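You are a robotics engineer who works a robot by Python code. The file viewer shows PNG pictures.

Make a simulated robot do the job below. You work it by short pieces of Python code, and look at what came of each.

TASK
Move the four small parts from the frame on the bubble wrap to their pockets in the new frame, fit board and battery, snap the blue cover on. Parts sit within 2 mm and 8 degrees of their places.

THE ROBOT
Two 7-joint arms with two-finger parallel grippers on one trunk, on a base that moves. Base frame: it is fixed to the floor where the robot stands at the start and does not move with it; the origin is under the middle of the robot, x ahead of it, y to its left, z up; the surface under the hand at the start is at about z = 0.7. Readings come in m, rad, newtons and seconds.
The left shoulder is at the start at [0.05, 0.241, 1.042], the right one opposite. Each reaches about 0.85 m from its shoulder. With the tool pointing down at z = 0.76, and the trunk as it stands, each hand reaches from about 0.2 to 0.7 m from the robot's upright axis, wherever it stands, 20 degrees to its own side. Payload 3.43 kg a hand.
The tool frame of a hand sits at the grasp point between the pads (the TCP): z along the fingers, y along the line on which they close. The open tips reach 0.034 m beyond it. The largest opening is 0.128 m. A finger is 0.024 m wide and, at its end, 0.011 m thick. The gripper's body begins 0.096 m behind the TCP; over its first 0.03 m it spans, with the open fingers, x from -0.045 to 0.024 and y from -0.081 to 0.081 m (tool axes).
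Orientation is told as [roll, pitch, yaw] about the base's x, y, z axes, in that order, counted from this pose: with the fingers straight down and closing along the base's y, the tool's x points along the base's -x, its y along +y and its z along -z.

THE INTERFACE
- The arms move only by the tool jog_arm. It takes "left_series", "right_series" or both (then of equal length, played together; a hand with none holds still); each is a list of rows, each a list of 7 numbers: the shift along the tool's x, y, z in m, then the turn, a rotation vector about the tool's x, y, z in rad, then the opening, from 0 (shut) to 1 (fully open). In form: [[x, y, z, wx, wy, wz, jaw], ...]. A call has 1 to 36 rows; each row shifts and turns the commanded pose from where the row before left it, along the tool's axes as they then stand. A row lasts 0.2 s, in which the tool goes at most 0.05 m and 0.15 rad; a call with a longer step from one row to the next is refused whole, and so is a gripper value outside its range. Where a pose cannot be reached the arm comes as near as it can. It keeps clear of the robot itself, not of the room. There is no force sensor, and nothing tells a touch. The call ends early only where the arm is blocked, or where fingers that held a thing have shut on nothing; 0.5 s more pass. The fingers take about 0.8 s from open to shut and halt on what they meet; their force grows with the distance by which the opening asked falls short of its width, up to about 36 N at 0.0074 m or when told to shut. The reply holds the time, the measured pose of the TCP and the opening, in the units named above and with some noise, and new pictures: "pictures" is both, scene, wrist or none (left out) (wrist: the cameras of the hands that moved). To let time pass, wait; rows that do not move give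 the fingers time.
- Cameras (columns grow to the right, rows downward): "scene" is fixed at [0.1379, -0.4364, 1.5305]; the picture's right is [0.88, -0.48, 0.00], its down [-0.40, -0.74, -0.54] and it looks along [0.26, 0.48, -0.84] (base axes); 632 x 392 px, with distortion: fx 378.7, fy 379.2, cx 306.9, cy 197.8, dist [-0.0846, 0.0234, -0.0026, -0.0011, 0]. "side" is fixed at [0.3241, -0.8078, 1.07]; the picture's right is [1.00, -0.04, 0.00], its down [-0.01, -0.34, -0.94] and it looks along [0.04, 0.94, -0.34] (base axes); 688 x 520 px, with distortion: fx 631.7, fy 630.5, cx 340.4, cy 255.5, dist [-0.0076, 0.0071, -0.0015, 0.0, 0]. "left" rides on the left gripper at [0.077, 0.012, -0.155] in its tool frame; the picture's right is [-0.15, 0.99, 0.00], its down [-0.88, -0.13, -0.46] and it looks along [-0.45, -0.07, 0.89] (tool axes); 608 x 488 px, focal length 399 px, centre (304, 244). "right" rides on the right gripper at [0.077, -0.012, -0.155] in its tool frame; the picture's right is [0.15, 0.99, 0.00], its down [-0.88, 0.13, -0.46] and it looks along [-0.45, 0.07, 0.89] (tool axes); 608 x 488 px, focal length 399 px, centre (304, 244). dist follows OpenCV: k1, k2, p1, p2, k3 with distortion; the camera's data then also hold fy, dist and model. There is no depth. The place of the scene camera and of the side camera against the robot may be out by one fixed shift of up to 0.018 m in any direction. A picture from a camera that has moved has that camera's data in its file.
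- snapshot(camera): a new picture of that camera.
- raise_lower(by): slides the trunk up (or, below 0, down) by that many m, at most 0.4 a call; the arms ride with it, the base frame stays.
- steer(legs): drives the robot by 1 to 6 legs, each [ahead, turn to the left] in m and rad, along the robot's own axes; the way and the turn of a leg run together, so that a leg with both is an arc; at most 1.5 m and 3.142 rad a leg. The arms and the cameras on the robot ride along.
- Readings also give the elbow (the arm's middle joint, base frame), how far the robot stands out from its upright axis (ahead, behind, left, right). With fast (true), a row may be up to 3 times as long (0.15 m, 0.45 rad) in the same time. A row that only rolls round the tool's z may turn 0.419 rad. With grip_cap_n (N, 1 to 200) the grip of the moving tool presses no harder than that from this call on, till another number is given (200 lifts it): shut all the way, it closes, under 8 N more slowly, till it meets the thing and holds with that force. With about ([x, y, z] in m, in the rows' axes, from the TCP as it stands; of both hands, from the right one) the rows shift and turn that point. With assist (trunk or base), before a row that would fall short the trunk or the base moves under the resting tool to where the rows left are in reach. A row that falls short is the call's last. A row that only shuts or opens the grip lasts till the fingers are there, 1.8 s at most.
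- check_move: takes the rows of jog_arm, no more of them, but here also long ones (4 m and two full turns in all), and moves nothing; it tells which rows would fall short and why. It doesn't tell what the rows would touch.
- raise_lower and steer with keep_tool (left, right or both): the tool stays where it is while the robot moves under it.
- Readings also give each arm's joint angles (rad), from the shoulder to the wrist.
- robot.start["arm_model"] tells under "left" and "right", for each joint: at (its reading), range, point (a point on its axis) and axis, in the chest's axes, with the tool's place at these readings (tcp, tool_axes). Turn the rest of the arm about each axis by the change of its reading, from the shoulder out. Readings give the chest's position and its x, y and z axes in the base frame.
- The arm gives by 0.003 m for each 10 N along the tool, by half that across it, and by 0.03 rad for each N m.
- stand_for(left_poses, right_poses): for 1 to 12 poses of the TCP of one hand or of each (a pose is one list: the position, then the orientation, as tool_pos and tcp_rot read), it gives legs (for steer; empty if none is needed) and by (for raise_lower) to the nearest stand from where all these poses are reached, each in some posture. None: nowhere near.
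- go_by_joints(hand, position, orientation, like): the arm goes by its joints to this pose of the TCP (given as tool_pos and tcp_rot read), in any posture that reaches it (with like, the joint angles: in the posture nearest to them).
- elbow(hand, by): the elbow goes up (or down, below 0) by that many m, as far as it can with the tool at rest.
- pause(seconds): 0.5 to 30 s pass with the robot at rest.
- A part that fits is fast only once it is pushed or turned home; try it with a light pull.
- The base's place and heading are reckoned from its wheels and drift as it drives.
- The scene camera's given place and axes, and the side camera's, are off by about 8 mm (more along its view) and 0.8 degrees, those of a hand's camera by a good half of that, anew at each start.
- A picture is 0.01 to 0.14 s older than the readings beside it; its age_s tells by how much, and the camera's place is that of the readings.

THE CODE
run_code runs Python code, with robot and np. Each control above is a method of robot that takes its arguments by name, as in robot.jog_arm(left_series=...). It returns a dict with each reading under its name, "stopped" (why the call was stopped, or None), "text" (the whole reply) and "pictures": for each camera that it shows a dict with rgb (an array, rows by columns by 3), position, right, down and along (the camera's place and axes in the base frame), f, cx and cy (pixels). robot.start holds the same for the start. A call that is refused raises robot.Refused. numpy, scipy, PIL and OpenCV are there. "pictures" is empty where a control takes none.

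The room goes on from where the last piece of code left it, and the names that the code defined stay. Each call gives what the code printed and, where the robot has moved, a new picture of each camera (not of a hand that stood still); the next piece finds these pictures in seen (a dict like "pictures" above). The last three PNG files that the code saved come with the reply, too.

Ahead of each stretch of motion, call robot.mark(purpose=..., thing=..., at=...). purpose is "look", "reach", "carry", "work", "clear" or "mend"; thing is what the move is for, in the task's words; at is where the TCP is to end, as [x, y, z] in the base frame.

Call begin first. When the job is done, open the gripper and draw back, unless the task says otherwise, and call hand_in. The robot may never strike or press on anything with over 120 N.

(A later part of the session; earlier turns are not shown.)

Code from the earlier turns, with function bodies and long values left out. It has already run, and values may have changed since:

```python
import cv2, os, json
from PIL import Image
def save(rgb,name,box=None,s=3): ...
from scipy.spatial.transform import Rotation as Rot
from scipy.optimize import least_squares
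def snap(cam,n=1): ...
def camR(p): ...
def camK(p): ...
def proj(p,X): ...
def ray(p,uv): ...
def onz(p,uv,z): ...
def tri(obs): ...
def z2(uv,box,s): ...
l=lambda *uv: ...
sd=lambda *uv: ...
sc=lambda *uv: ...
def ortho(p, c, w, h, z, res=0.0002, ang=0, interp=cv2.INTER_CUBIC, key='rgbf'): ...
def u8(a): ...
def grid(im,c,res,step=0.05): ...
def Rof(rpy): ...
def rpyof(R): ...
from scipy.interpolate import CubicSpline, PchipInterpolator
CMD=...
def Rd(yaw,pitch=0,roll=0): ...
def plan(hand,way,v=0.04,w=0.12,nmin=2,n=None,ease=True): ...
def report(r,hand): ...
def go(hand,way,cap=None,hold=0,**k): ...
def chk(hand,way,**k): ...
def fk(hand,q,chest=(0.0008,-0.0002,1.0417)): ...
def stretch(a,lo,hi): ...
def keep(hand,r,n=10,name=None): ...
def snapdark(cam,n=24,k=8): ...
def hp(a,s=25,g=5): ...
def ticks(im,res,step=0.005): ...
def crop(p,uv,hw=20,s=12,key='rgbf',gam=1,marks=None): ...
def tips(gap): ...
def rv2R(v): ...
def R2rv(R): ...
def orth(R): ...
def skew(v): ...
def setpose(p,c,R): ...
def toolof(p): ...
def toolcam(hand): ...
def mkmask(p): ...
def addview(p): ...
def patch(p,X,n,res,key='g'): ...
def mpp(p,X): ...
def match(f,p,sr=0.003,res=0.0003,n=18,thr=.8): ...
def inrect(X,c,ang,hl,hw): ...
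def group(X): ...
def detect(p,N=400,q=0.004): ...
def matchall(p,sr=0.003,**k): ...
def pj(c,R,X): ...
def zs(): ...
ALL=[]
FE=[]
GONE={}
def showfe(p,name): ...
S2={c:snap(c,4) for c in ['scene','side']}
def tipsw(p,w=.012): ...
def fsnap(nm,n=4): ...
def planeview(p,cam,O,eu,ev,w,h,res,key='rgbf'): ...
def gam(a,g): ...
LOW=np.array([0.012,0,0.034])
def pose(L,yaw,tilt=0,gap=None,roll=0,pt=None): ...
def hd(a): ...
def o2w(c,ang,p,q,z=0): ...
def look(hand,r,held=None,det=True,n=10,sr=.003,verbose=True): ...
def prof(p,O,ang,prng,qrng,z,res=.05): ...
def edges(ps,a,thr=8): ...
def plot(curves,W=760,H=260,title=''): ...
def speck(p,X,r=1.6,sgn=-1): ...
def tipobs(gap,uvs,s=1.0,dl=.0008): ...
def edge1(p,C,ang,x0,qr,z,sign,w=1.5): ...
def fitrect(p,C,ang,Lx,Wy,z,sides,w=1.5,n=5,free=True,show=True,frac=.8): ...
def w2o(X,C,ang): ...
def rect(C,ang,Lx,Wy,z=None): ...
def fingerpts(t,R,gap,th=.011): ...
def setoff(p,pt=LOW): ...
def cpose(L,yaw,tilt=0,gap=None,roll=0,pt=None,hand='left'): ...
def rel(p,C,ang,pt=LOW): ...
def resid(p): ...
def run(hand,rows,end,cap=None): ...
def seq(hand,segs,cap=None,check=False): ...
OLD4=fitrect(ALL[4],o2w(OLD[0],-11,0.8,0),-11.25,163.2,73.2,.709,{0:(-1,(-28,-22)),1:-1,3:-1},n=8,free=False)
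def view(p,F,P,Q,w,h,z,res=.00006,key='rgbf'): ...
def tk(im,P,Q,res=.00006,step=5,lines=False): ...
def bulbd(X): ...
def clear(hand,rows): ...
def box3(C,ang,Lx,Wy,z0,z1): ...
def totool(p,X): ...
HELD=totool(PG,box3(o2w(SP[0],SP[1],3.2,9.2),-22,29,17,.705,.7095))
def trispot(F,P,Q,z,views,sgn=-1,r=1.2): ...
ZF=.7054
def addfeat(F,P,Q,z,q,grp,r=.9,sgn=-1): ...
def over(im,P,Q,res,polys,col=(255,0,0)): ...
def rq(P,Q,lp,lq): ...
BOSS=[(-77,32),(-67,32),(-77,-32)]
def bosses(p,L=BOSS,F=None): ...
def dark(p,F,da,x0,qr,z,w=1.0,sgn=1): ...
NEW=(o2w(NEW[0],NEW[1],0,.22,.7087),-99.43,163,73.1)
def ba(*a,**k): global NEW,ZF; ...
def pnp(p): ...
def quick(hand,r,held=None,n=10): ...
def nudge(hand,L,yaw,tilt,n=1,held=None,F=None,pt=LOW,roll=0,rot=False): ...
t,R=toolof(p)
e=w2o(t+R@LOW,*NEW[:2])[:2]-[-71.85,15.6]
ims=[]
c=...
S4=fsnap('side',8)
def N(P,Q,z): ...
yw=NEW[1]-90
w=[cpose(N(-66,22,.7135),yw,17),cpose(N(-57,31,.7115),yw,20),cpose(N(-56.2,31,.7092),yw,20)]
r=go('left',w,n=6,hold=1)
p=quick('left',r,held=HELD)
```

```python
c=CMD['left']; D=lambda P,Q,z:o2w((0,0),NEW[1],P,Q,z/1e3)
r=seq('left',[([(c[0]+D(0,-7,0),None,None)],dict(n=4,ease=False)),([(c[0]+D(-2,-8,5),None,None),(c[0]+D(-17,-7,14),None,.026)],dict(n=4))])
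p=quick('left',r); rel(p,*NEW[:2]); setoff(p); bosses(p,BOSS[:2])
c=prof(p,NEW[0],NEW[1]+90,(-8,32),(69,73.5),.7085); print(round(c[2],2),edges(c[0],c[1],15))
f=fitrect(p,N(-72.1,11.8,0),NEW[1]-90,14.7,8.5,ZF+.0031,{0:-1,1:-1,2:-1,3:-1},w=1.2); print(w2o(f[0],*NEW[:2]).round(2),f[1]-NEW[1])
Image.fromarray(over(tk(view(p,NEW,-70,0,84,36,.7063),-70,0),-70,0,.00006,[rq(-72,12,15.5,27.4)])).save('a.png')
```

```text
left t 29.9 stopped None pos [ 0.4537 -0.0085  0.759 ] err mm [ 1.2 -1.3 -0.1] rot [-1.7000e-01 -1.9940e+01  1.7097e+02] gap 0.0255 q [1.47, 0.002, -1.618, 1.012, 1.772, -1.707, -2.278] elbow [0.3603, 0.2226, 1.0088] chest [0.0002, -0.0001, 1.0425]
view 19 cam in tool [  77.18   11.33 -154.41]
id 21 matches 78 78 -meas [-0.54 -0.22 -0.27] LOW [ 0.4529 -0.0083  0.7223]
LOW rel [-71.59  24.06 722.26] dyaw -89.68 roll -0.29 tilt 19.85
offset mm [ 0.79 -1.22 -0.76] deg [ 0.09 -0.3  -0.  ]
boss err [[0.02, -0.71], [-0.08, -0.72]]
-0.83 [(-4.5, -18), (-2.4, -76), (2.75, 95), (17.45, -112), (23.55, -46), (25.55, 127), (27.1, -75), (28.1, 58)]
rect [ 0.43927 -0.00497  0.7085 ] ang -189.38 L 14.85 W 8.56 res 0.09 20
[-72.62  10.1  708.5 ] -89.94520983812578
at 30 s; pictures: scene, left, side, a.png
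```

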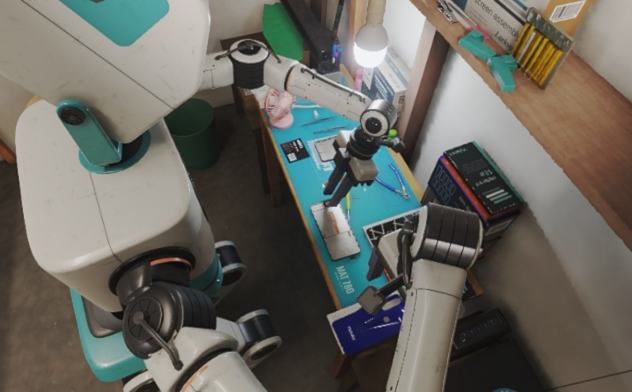

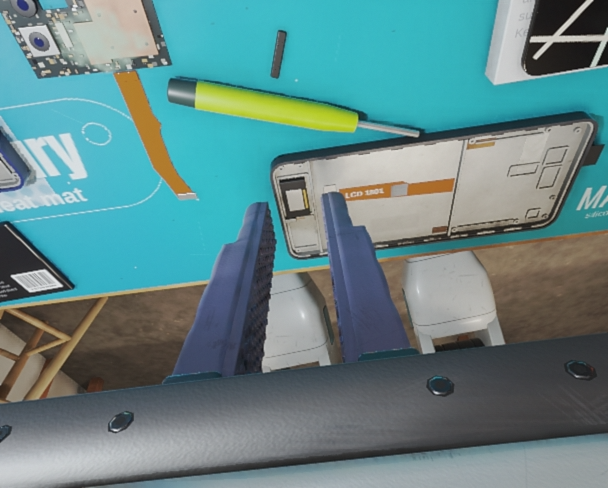

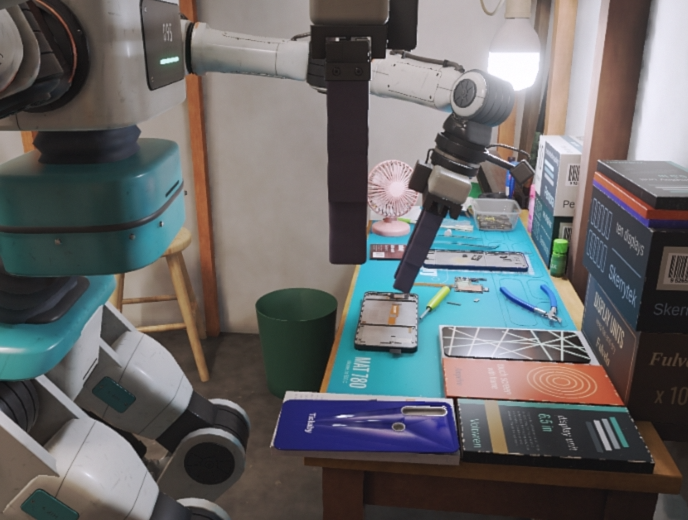

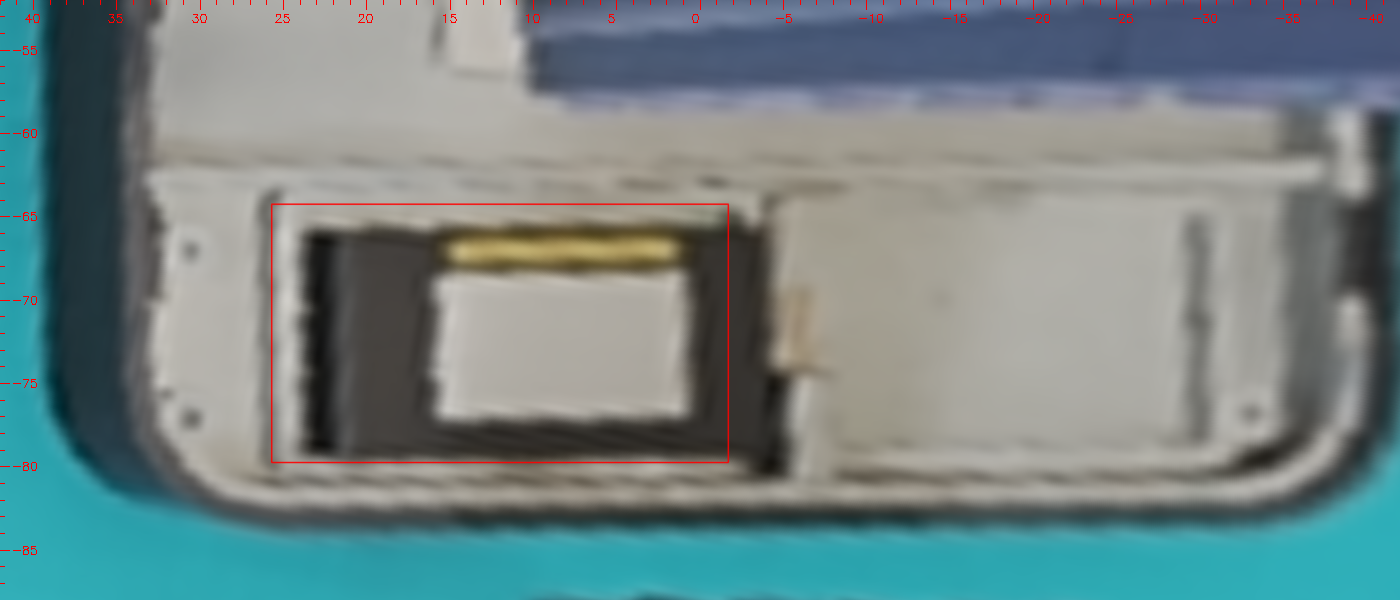

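```python
GONE['new']=21
for f in FE:
    if f['grp']=='new': f['obs'].pop(21,None)
n0=len(FE)
def addfeat(F,P,Q,z,q,grp,views):
    X=o2w(F[0],F[1],P,Q,z); uv=proj(q,X); FE.append({'X':X,'z0':z,'ref':q['id'],'obs':{q['id']:uv},'grp':grp})
    for p in views:
        if p is not q:
            uv=match(FE[-1],p,.0015)
            if uv is not None: FE[-1]['obs'][p['id']]=uv
    return FE[-1]
for P,Q,z in [(21,32,.7073),(21,-32,.7073),(58,32,.7073),(58,-32,.7073),(73,29,.7073),(75,-15,.7073),(75,-30,.7073),(67.5,14.5,.706),(67.5,-27,.706),(46,8,.706),(61,8,.706),(68,-6,.706),(33,28,.7057),(8,-30,.7057),(-48,12,.706),(-48,3,.706),(-77,32,.7073),(-77,-32,.7073),(-40,7,.706),(-32,6,.706),(-10,2,.7065),(-10,10,.7065),(-62.5,-33,.707),(-62.5,32,.707)]:
    addfeat(NEW,P,Q,z,ALL[10],'new',ALL[:21])
print(detect(ALL[20]),detect(ALL[10],q=.001))
for f in FE[n0:]:
    if f['grp']!='new':
        for q in ALL:
            if q['id']!=f['ref']:
                uv=match(f,q,.002)
                if uv is not None: f['obs'][q['id']]=uv
ba(5); print(NEW,ZF)
NEW0=NEW
import copy
def moved(p,Ffrom,Fto):
    q=dict(p); R=rv2R([0,0,np.radians(Fto[1]-Ffrom[1])]); setpose(q,Fto[0]+R@(p['position']-Ffrom[0]),R@camR(p)); return q
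# frozen copy of the frame's features and their reference cameras
NF=[{'X':f['X'].copy(),'ref':f['ref'],'obs':{f['ref']:f['obs'][f['ref']]}} for f in FE if f['grp']=='new' and len(f['obs'])>3 and .704<f['X'][2]<.7105]
NCAM=[dict(q) for q in ALL]
def findnew(p,F=None,sr=.003,skip=None,set=True):
    global ALL,NEW
    F=F or NEW; keepALL=ALL; ALL=NCAM
    try:
        for s in [sr,.0015]:
            q=moved(p,F,NEW0); A=[];B=[]
            for f in NF:
                if skip is not None and skip(*w2o(f['X'],*NEW0[:2])[:2]): continue
                uv=match(f,q,s,thr=.75)
                if uv is not None: A.append(w2o(f['X'],*NEW0[:2])[:2]); B.append(w2o(onz(q,uv,f['X'][2]),*NEW0[:2])[:2])
            A=np.array(A);B=np.array(B)
            r=least_squares(lambda x:np.r_[x[0]-x[2]*A[:,1]/1e2+A[:,0]-B[:,0],x[1]+x[2]*A[:,0]/1e2+A[:,1]-B[:,1]],np.r_[np.median(B-A,0),0],loss='cauchy',f_scale=.15); x=r.x
            F=(o2w(F[0],F[1],x[0],x[1],F[0][2]),F[1]+np.degrees(x[2]/1e2))+tuple(F[2:])
    finally: ALL=keepALL
    print('frame n',len(A),'mad %.2f'%np.median(np.abs(r.fun)),'shift',w2o(F[0],*NEW[:2])[:2].round(2),'dang %.2f'%(F[1]-NEW[1]))
    if set: NEW=F
    return F
print(len(NF)); findnew(ALL[19],set=False); findnew(ALL[20],set=False); findnew(ALL[21]); bosses(ALL[21],BOSS[:2])
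Image.fromarray(np.vstack([tk(stretch(view(q,F,62,5,70,42,.7060),60,220),62,5) for q,F in [(ALL[10],NEW0),(ALL[20],NEW0)]])).save('a.png')
OLD9=fitrect(ALL[9],(0.5795,0.1415),-8.6,163.2,73.2,.7095,{0:(-1,(-28,-5)),1:-1,3:(-1,(-65,-45))},n=8,w=2.5,free=False)
Image.fromarray(np.hstack([tk(view(q,F,20,5,66,100,.708,.00008),20,5,.00008) for q,F in [(ALL[9],OLD9),(ALL[3],OLD4)]])).save('b.png')
```

```text
20 57
ZM 0.70247 feat 357 obs 2101 med px 0.082 p90 0.34
left mount mm [ 3.19  1.   -1.51] mrad [-12.9   3.7  -3.2] sd [0.24 0.24 0.31 0.76 1.02 1.15]
right mount mm [-1.28 -5.18 -7.84] mrad [-10.1   3.6   2.2] sd [0.56 0.47 0.58 1.47 1.84 1.44]
(array([ 0.41737961, -0.07494752,  0.7087913 ]), np.float64(-99.41880505178295), 163, 73.1) 0.7054912956353633
47
frame n 45 mad 0.01 shift [ 0.02 -0.  ] dang 0.00
frame n 35 mad 0.02 shift [0.02 0.01] dang -0.02
frame n 40 mad 0.03 shift [ 0.19 -0.49] dang 0.26
boss err [[-0.1, -0.02], [-0.1, -0.02]]
rect [0.57959 0.14207 0.7095 ] ang -10.03 L 163.20 W 73.20 res 0.10 16
at 30 s; pictures: a.png, b.png
```

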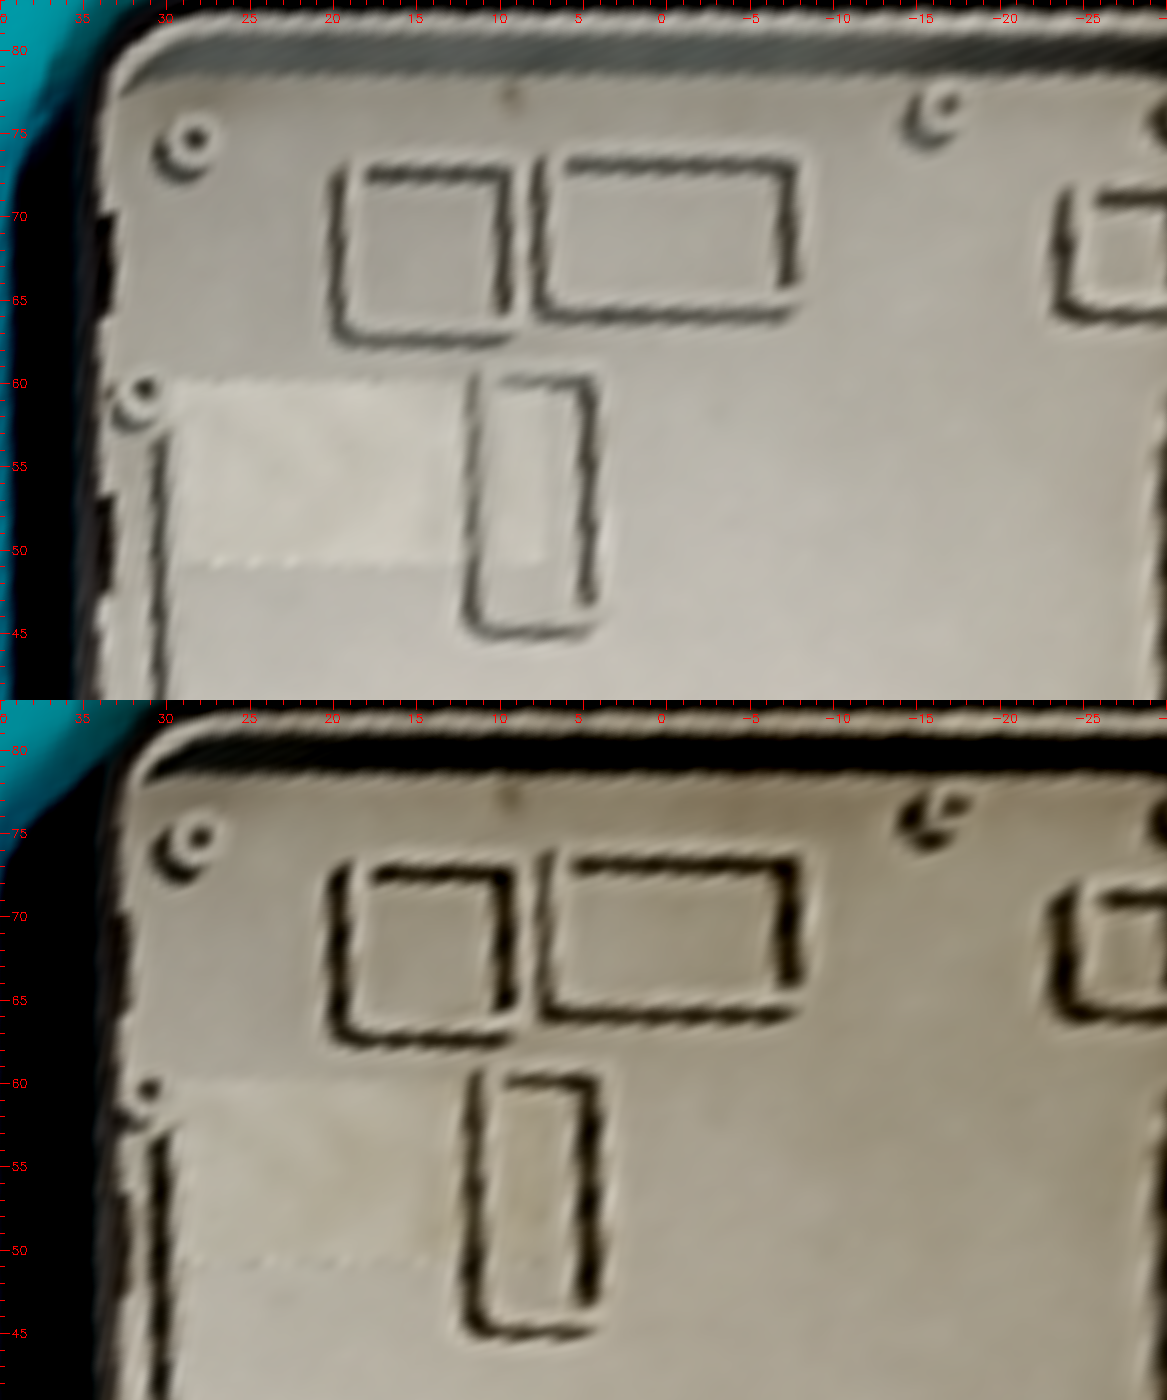

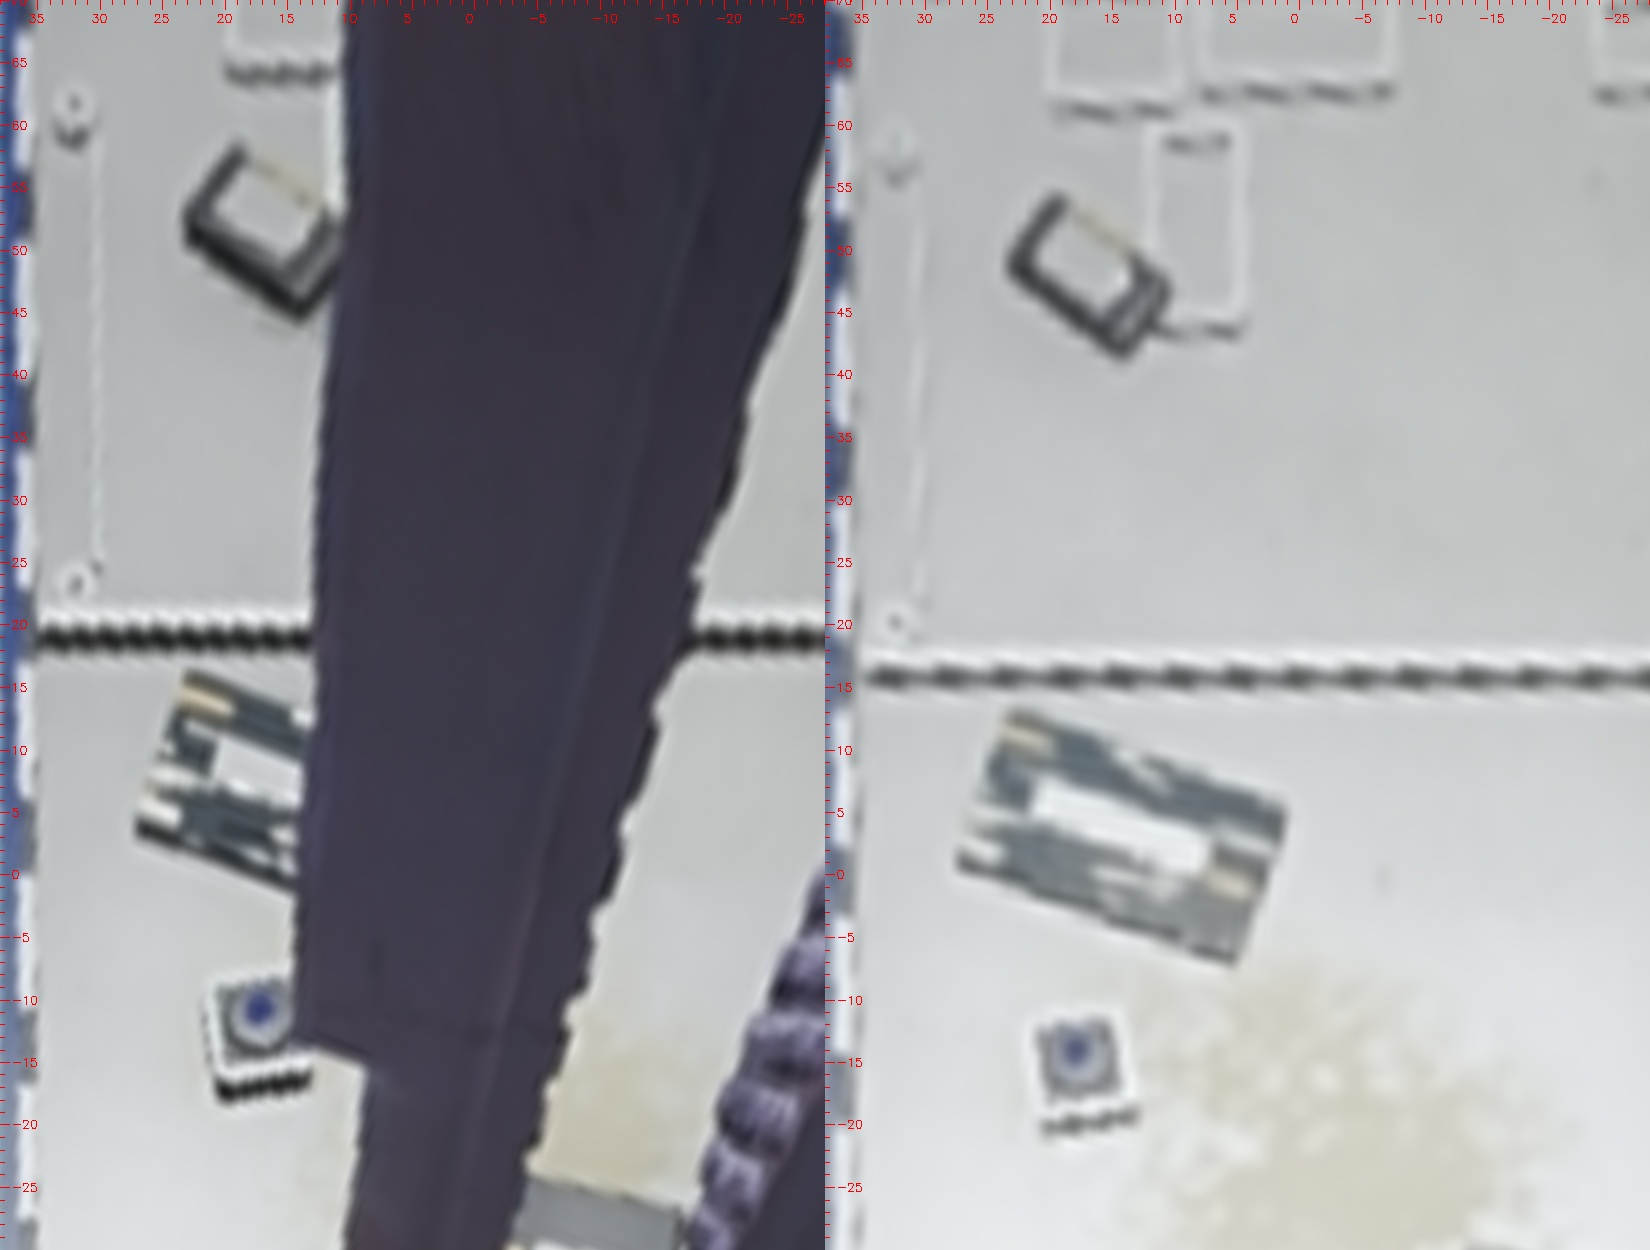

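```python
def plan(hand,way,v=0.04,w=0.125,nmin=2,n=None,ease=True):
    p0,Ra,j0=CMD[hand]
    P=[p0];Rs=[Ra];J=[j0]
    for p,R,g in way:
        P.append(np.array(p,float) if p is not None else P[-1]); Rs.append(R if R is not None else Rs[-1]); J.append(J[-1] if g is None else g/0.128)
    TIP=np.array([0,0,.034]); Q=[p+R@TIP for p,R in zip(P,Rs)]; T=[0]
    for i in range(1,len(P)):
        T.append(T[-1]+max(np.linalg.norm(Q[i]-Q[i-1])/v,Rot.from_matrix(Rs[i-1].T@Rs[i]).magnitude()/w,1.0))
    T=np.array(T); E=np.unwrap(np.array([rpyof(R) for R in Rs]),axis=0)
    fp=PchipInterpolator(T,np.array(Q)); fr=PchipInterpolator(T,E)
    N=n or max(nmin,int(np.ceil(T[-1]*(1.05 if ease else 1))))
    while True:
        vv=np.minimum(1,np.minimum(np.arange(N)+1,N-np.arange(N))/2.5) if ease else np.ones(N)
        t=np.r_[0,np.cumsum(vv)]/vv.sum()*T[-1]; RR=[Rof(x) for x in fr(t)]; pp=fp(t)-np.array([R@TIP for R in RR]); jj=np.interp(t,T,J)
        rows=[np.r_[RR[i].T@(pp[i+1]-pp[i]),Rot.from_matrix(RR[i].T@RR[i+1]).as_rotvec(),np.clip(jj[i+1],0,1)] for i in range(N)]
        if all(np.linalg.norm(x[:3])<0.0495 and np.linalg.norm(x[3:6])<0.149 for x in rows): break
        N+=1
    return [x.tolist() for x in rows],[P[-1],Rs[-1],J[-1]]
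EP=o2w(OLD9[0],OLD9[1],51.5,16.5,.708); print(EP)
Lh=o2w(EP,43,-14,0,.724)
w=[cpose((.458,0.0,.742),-172,18),cpose((.48,.04,.755),-95,12),cpose((.53,.085,.755),-15,20,.03),cpose(Lh+o2w((0,0),43,-22,0,.016),34,25),cpose(Lh,43,25,.03)]
rows,_=plan('left',w,w=.14); clear('left',rows); print(len(rows),robot.check_move(left_series=rows)['text'])
```

```text
[0.63317613 0.14935643 0.708     ]
bulb mm [103, 93, 82, 74, 67, 64, 55, 51, 50, 53, 58, 67, 68, 63, 57, 53, 51, 52, 55, 59, 64, 69, 74, 77, 78, 71, 63, 54, 43, 32, 25] fan 0.112 z [27, 36, 43, 45, 48, 49, 51, 52, 53, 54, 55, 56, 56, 56, 56, 56, 56, 56, 56, 56, 56, 56, 56, 55, 54, 52, 49, 45, 41, 32, 25]
31 every row is in reach
at 30 s; pictures: scene, side
```

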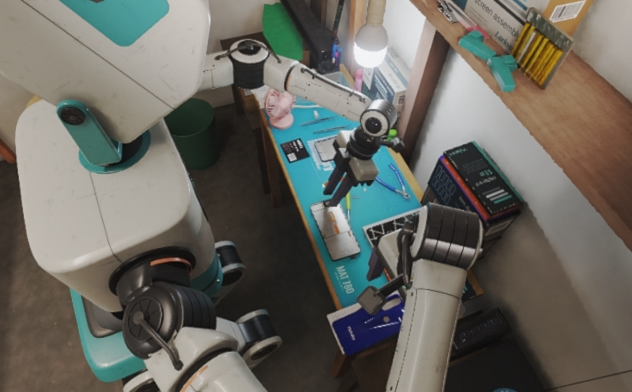

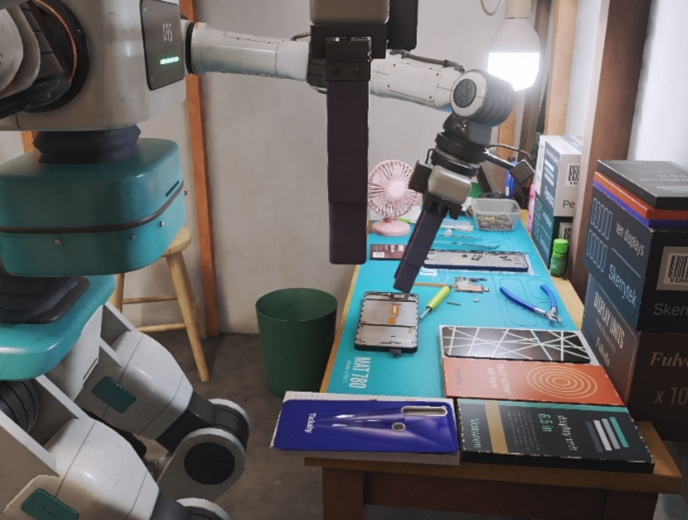

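```python
robot.mark(purpose='reach',thing='small part (earpiece) in the old frame',at=cpose(o2w(EP,43,-5,0,.7077),43,25)[0].round(4).tolist())
r=go('left',w,w=.14,hold=1); p=look('left',r); rel(p,EP,43); setoff(p)
save(p['rgb'],'a.png',(200,110,400,280),7)
Image.fromarray(ticks(ortho(p,EP,.06,.06,.708,.00007,np.radians(43)),.00007)).save('b.png')
showfe(p,'c.png')
```

```text
left t 36.8 stopped None pos [0.622  0.1377 0.7623] err mm [ 2.2 -1.   1.6] rot [  0.   -24.75  42.86] gap 0.029 q [1.525, 0.241, -1.719, 1.164, 1.162, -1.466, 1.735] elbow [0.3551, 0.2944, 1.0257] chest [0.0003, -0.0001, 1.0423]
view 20 cam in tool [  76.27   10.97 -154.97]
ZM 0.7025 feat 367 obs 2142 med px 0.083 p90 0.36
left mount mm [ 3.2   1.09 -1.63] mrad [-12.7   3.9  -3.2] sd [0.22 0.22 0.29 0.72 0.9  1.01]
right mount mm [-1.37 -5.24 -7.97] mrad [-10.1   3.9   2.3] sd [0.52 0.47 0.56 1.46 1.68 1.35]
id 22 matches 9 8 tool [0.622  0.1378 0.7617] -cmd [ 2.25 -0.91  1.04] -meas [-0.42 -0.02 -0.6 ] rpy [ -0.   -24.71  42.87] LOW [0.6244 0.14   0.7258]
LOW rel [-12.73  -0.86 725.8 ] dyaw -0.13 roll -0.00 tilt 24.71
offset mm [ 2.3  -0.98  1.03] deg [-0.11 -0.08 -0.13]
at 37 s; pictures: scene, left, side, a.png, b.png, c.png
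```

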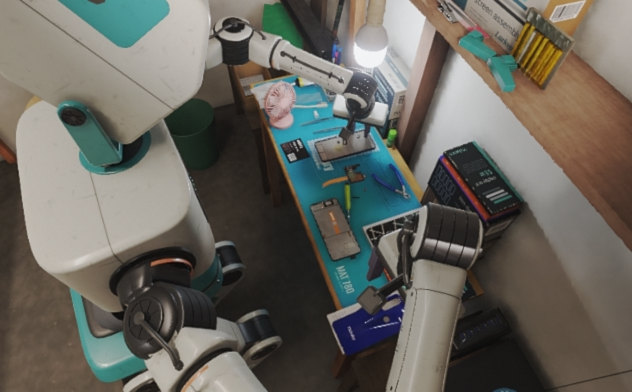

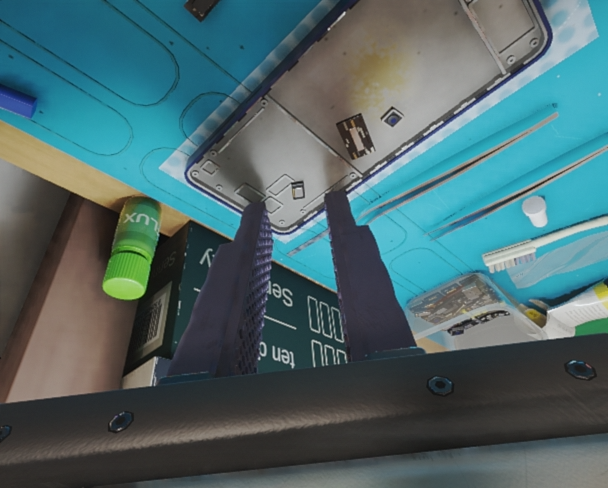

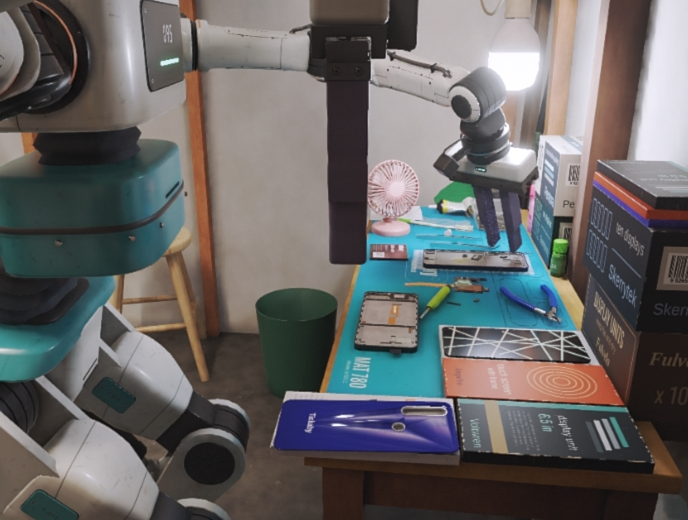

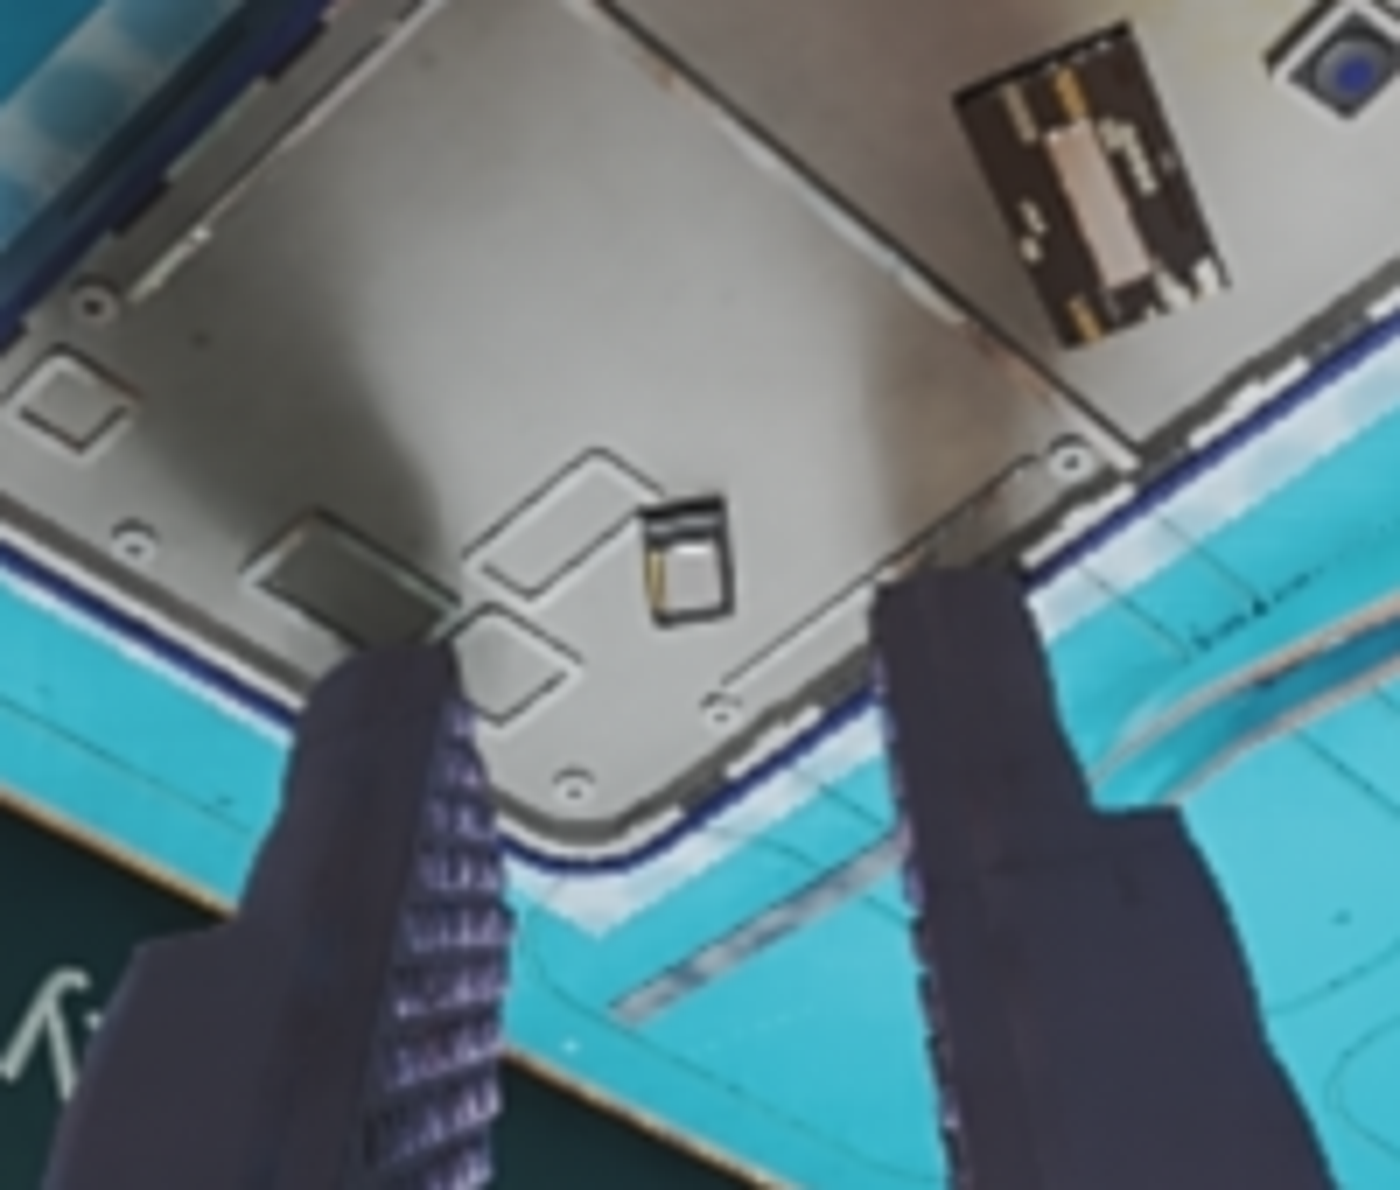

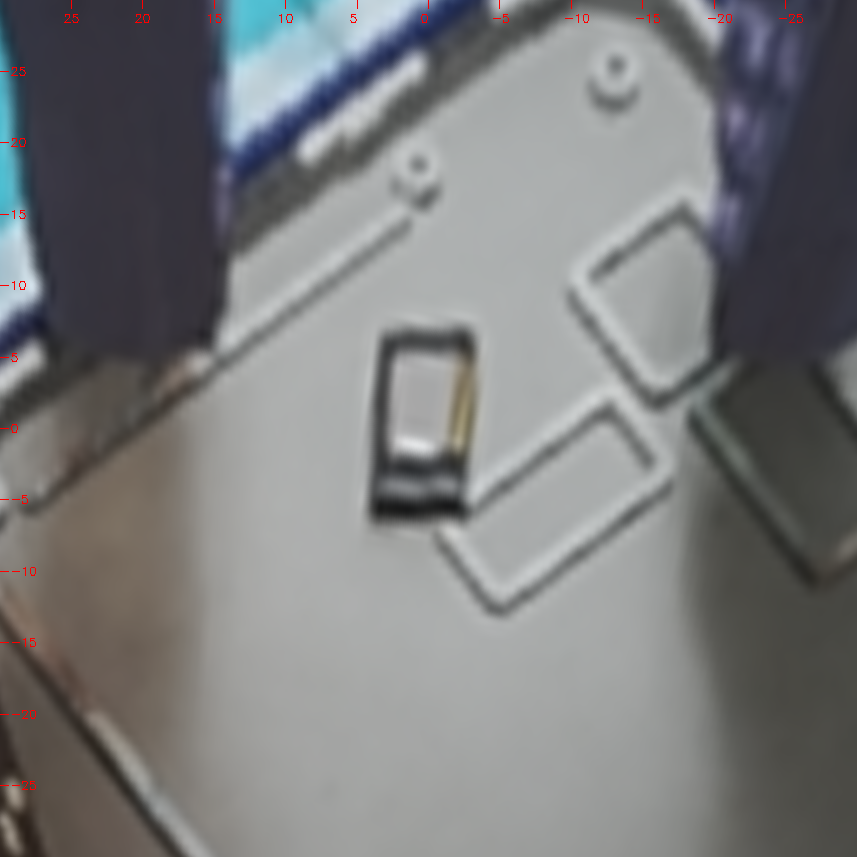

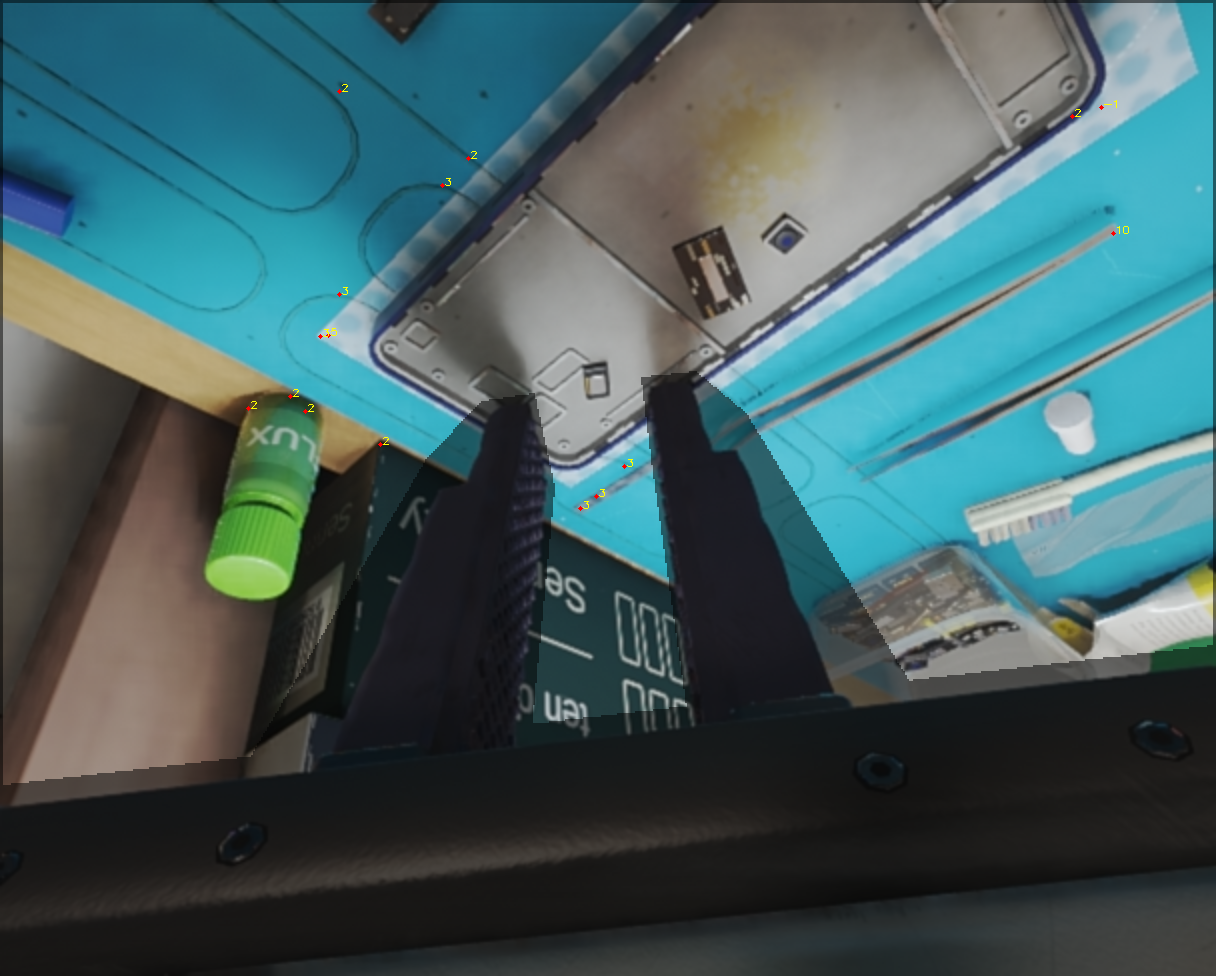

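```python
BS=[]
for P,Q in [(21,32),(21,-32),(58,32),(58,-32),(73,29),(75,-15.5),(75,-30)]:
    X=o2w(NEW0[0],NEW0[1],P,Q,.7076); e=[w2o(onz(q,speck(q,X,1.0),.7076),*NEW0[:2])[:2].round(2).tolist() for q in [NCAM[10],NCAM[19],NCAM[20]]]; print(P,Q,e)
for P,Q in BOSS:
    X=o2w(NEW0[0],NEW0[1],P,Q,.7076); print(P,Q,[w2o(onz(q,speck(q,X,1.0),.7076),*NEW0[:2])[:2].round(2).tolist() for q in [NCAM[10],NCAM[19],NCAM[3]]])
p=ALL[22]
def blob(p,uv,r=2):
    g=np.arange(-80,81)/10; U,W=np.meshgrid((uv[0]+g).astype(np.float32),(uv[1]+g).astype(np.float32)); a=cv2.remap(p['g'],U,W,cv2.INTER_CUBIC)
    a=cv2.GaussianBlur(a,(0,0),6)-cv2.GaussianBlur(a,(0,0),14); k=int(r*10); w=a[80-k:81+k,80-k:81+k]; j,i=np.unravel_index(w.argmin(),w.shape); return np.array(uv)+[(i-k)/10,(j-k)/10]
z7=lambda u,v:z2((u,v),(200,110),7)
ob={(21,32):z7(1070,460),(58,32):z7(720,713),(73,29):z7(573,788),(75,-15.5):z7(134,546),(58,-32):z7(93,304),(21,-32):(264,102.7),(75,-30):(195,173.5),(-67,32):(511.5,60),(-77,32):(534.3,43)}
for k,uv in ob.items():
    ob[k]=blob(p,uv,1.2); print(k,ob[k].round(1),w2o(onz(p,ob[k],.7081),*OLD9[:2]).round(2))
Image.fromarray(np.hstack([tk(view(q,OLD9,52,15,36,36,.708,.00005),52,15,.00005) for q in [ALL[9],ALL[22]]])).save('a.png')
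```

```text
21 32 [[20.59, 32.03], [20.69, 32.05], [20.64, 32.35]]
21 -32 [[20.72, -31.54], [20.7, -31.44], [20.69, -31.34]]
58 32 [[58.59, 32.1], [58.59, 32.1], [58.56, 32.3]]
58 -32 [[58.53, -31.51], [58.53, -31.51], [58.58, -31.19]]
73 29 [[73.48, 29.18], [73.48, 29.18], [73.56, 29.3]]
75 -15.5 [[75.44, -15.73], [75.43, -15.63], [75.31, -15.55]]
75 -30 [[73.46, -29.24], [73.5, -28.93], [73.47, -28.73]]
-77 32 [[-77.21, 32.07], [-77.1, 31.98], [-77.12, 32.08]]
-67 32 [[-67.31, 32.05], [-67.07, 31.79], [-67.39, 31.93]]
-77 -32 [[-77.08, -31.51], [-76.93, -31.18], [-77.3, -32.05]]
(21, 32) [352.6 175.7] [ 23.73  31.6  708.1 ]
(58, 32) [301.2 210.2] [ 61.42  29.88 708.1 ]
(73, 29) [281.6 222.9] [ 77.22  28.85 708.1 ]
(75, -15.5) [218.8 188.2] [ 79.08 -16.3  708.1 ]
(58, -32) [212.8 153.5] [ 62.05 -32.49 708.1 ]
(21, -32) [263.6 103. ] [ 23.73 -32.48 708.1 ]
(75, -30) [195.  173.9] [ 79.07 -31.44 708.1 ]
(-67, 32) [511.   60.2] [-64.31  31.42 708.1 ]
(-77, 32) [534.7  42.9] [-74.42  31.4  708.1 ]
at 37 s; pictures: a.png
```

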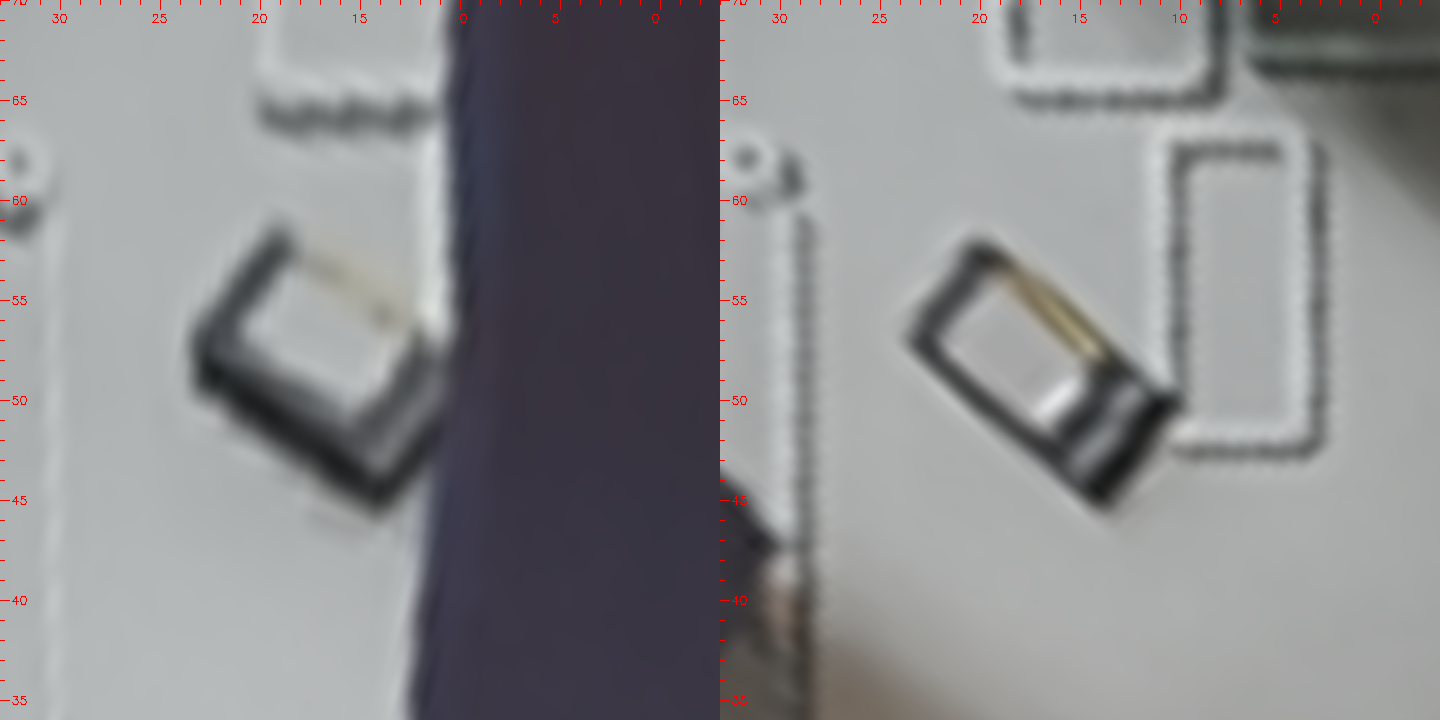

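```python
TB={(21,32):(21,32),(73,29):(74,29),(75,-15.5):(76,-16),(58,-32):(59,-32),(21,-32):(21,-32),(75,-30):(76,-31),(-67,32):(-67,32),(-77,32):(-77,32)}
def fitF(p,obs,F,z):
    def fn(x): return np.array([proj(p,o2w(np.array(F[0][:2])+x[:2]/1e3,F[1]+x[2],P,Q,z+x[3]/1e3))-uv for (P,Q),uv in obs]).ravel()
    s=least_squares(fn,np.zeros(4),loss='soft_l1',f_scale=.3); x=s.x; out=(np.r_[np.array(F[0][:2])+x[:2]/1e3,z+x[3]/1e3],F[1]+x[2]); print('frame',out[0].round(5),round(out[1],2),'res',np.abs(s.fun).mean().round(2),len(obs)); return out
BT=[(21,32),(21,-32),(59,32),(59,-32),(74,29),(76,-16),(76,-31),(-67,32),(-77,32),(-77,-32)]
def findF(p,F,L=BT):
    obs=[]
    for P,Q in L:
        uv=proj(p,o2w(F[0],F[1],P,Q,F[0][2]))
        if 4<uv[0]<603 and 4<uv[1]<480 and p['mask'][int(uv[1]),int(uv[0])]: obs.append(((P,Q),blob(p,uv,1.3)))
    return fitF(p,obs,F,F[0][2])
OLD=fitF(ALL[22],[(TB[k],ob[k]) for k in TB],(o2w(OLD9[0],OLD9[1],3,-.4),OLD9[1]),.7081)
for i in [10,19,20]: findF(ALL[i],(np.r_[NEW0[0][:2],.7073],NEW0[1]))
EP=o2w(EP,43,0,.3,.708)
w=[cpose(o2w(EP,39.5,-5,0,.7150),39.5,25,.014),cpose(o2w(EP,39.5,-4,0,.7092),39.5,25,.014)]
clear('left',plan('left',w,n=5)[0])
r=go('left',w,n=5,hold=1); p=quick('left',r); rel(p,EP,39.5); setoff(p); O2=findF(p,OLD)
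save(p['rgb'],'a.png',(230,140,370,250),8)
Image.fromarray(ticks(ortho(p,EP,.05,.05,.709,.00007,np.radians(39.5)),.00007)).save('b.png')
```

```text
frame [0.58213 0.1409  0.70846] -9.92 res 0.13 8
frame [ 0.4174  -0.07477  0.70726] -99.38 res 0.13 10
frame [ 0.41717 -0.07489  0.70704] -99.37 res 0.15 10
frame [ 0.41737 -0.07489  0.70718] -99.44 res 0.4 8
bulb mm [23, 21, 20, 21, 21] fan 0.099 z [22, 17, 12, 9, 8]
left t 38.2 stopped None pos [0.6249 0.1447 0.744 ] err mm [-0.  -1.  -0.1] rot [  0.23 -25.15  39.53] gap 0.0128 q [1.496, 0.26, -1.731, 1.168, 1.131, -1.414, 1.682] elbow [0.3556, 0.3045, 1.0149] chest [0.0002, -0.0, 1.0424]
view 21 cam in tool [  76.8    11.25 -155.  ]
id 23 matches 17 16 -meas [ 0.78 -0.34  0.27] LOW [0.6286 0.1466 0.7082]
LOW rel [-5.2200e+00  4.7000e-01  7.0825e+02] dyaw -0.11 roll 0.17 tilt 25.19
offset mm [ 1.06 -1.4   0.08] deg [ 0.13 -0.13 -0.17]
frame [0.58205 0.14086 0.7084 ] -9.92 res 0.24 8
at 38 s; pictures: scene, left, side, a.png, b.png
```

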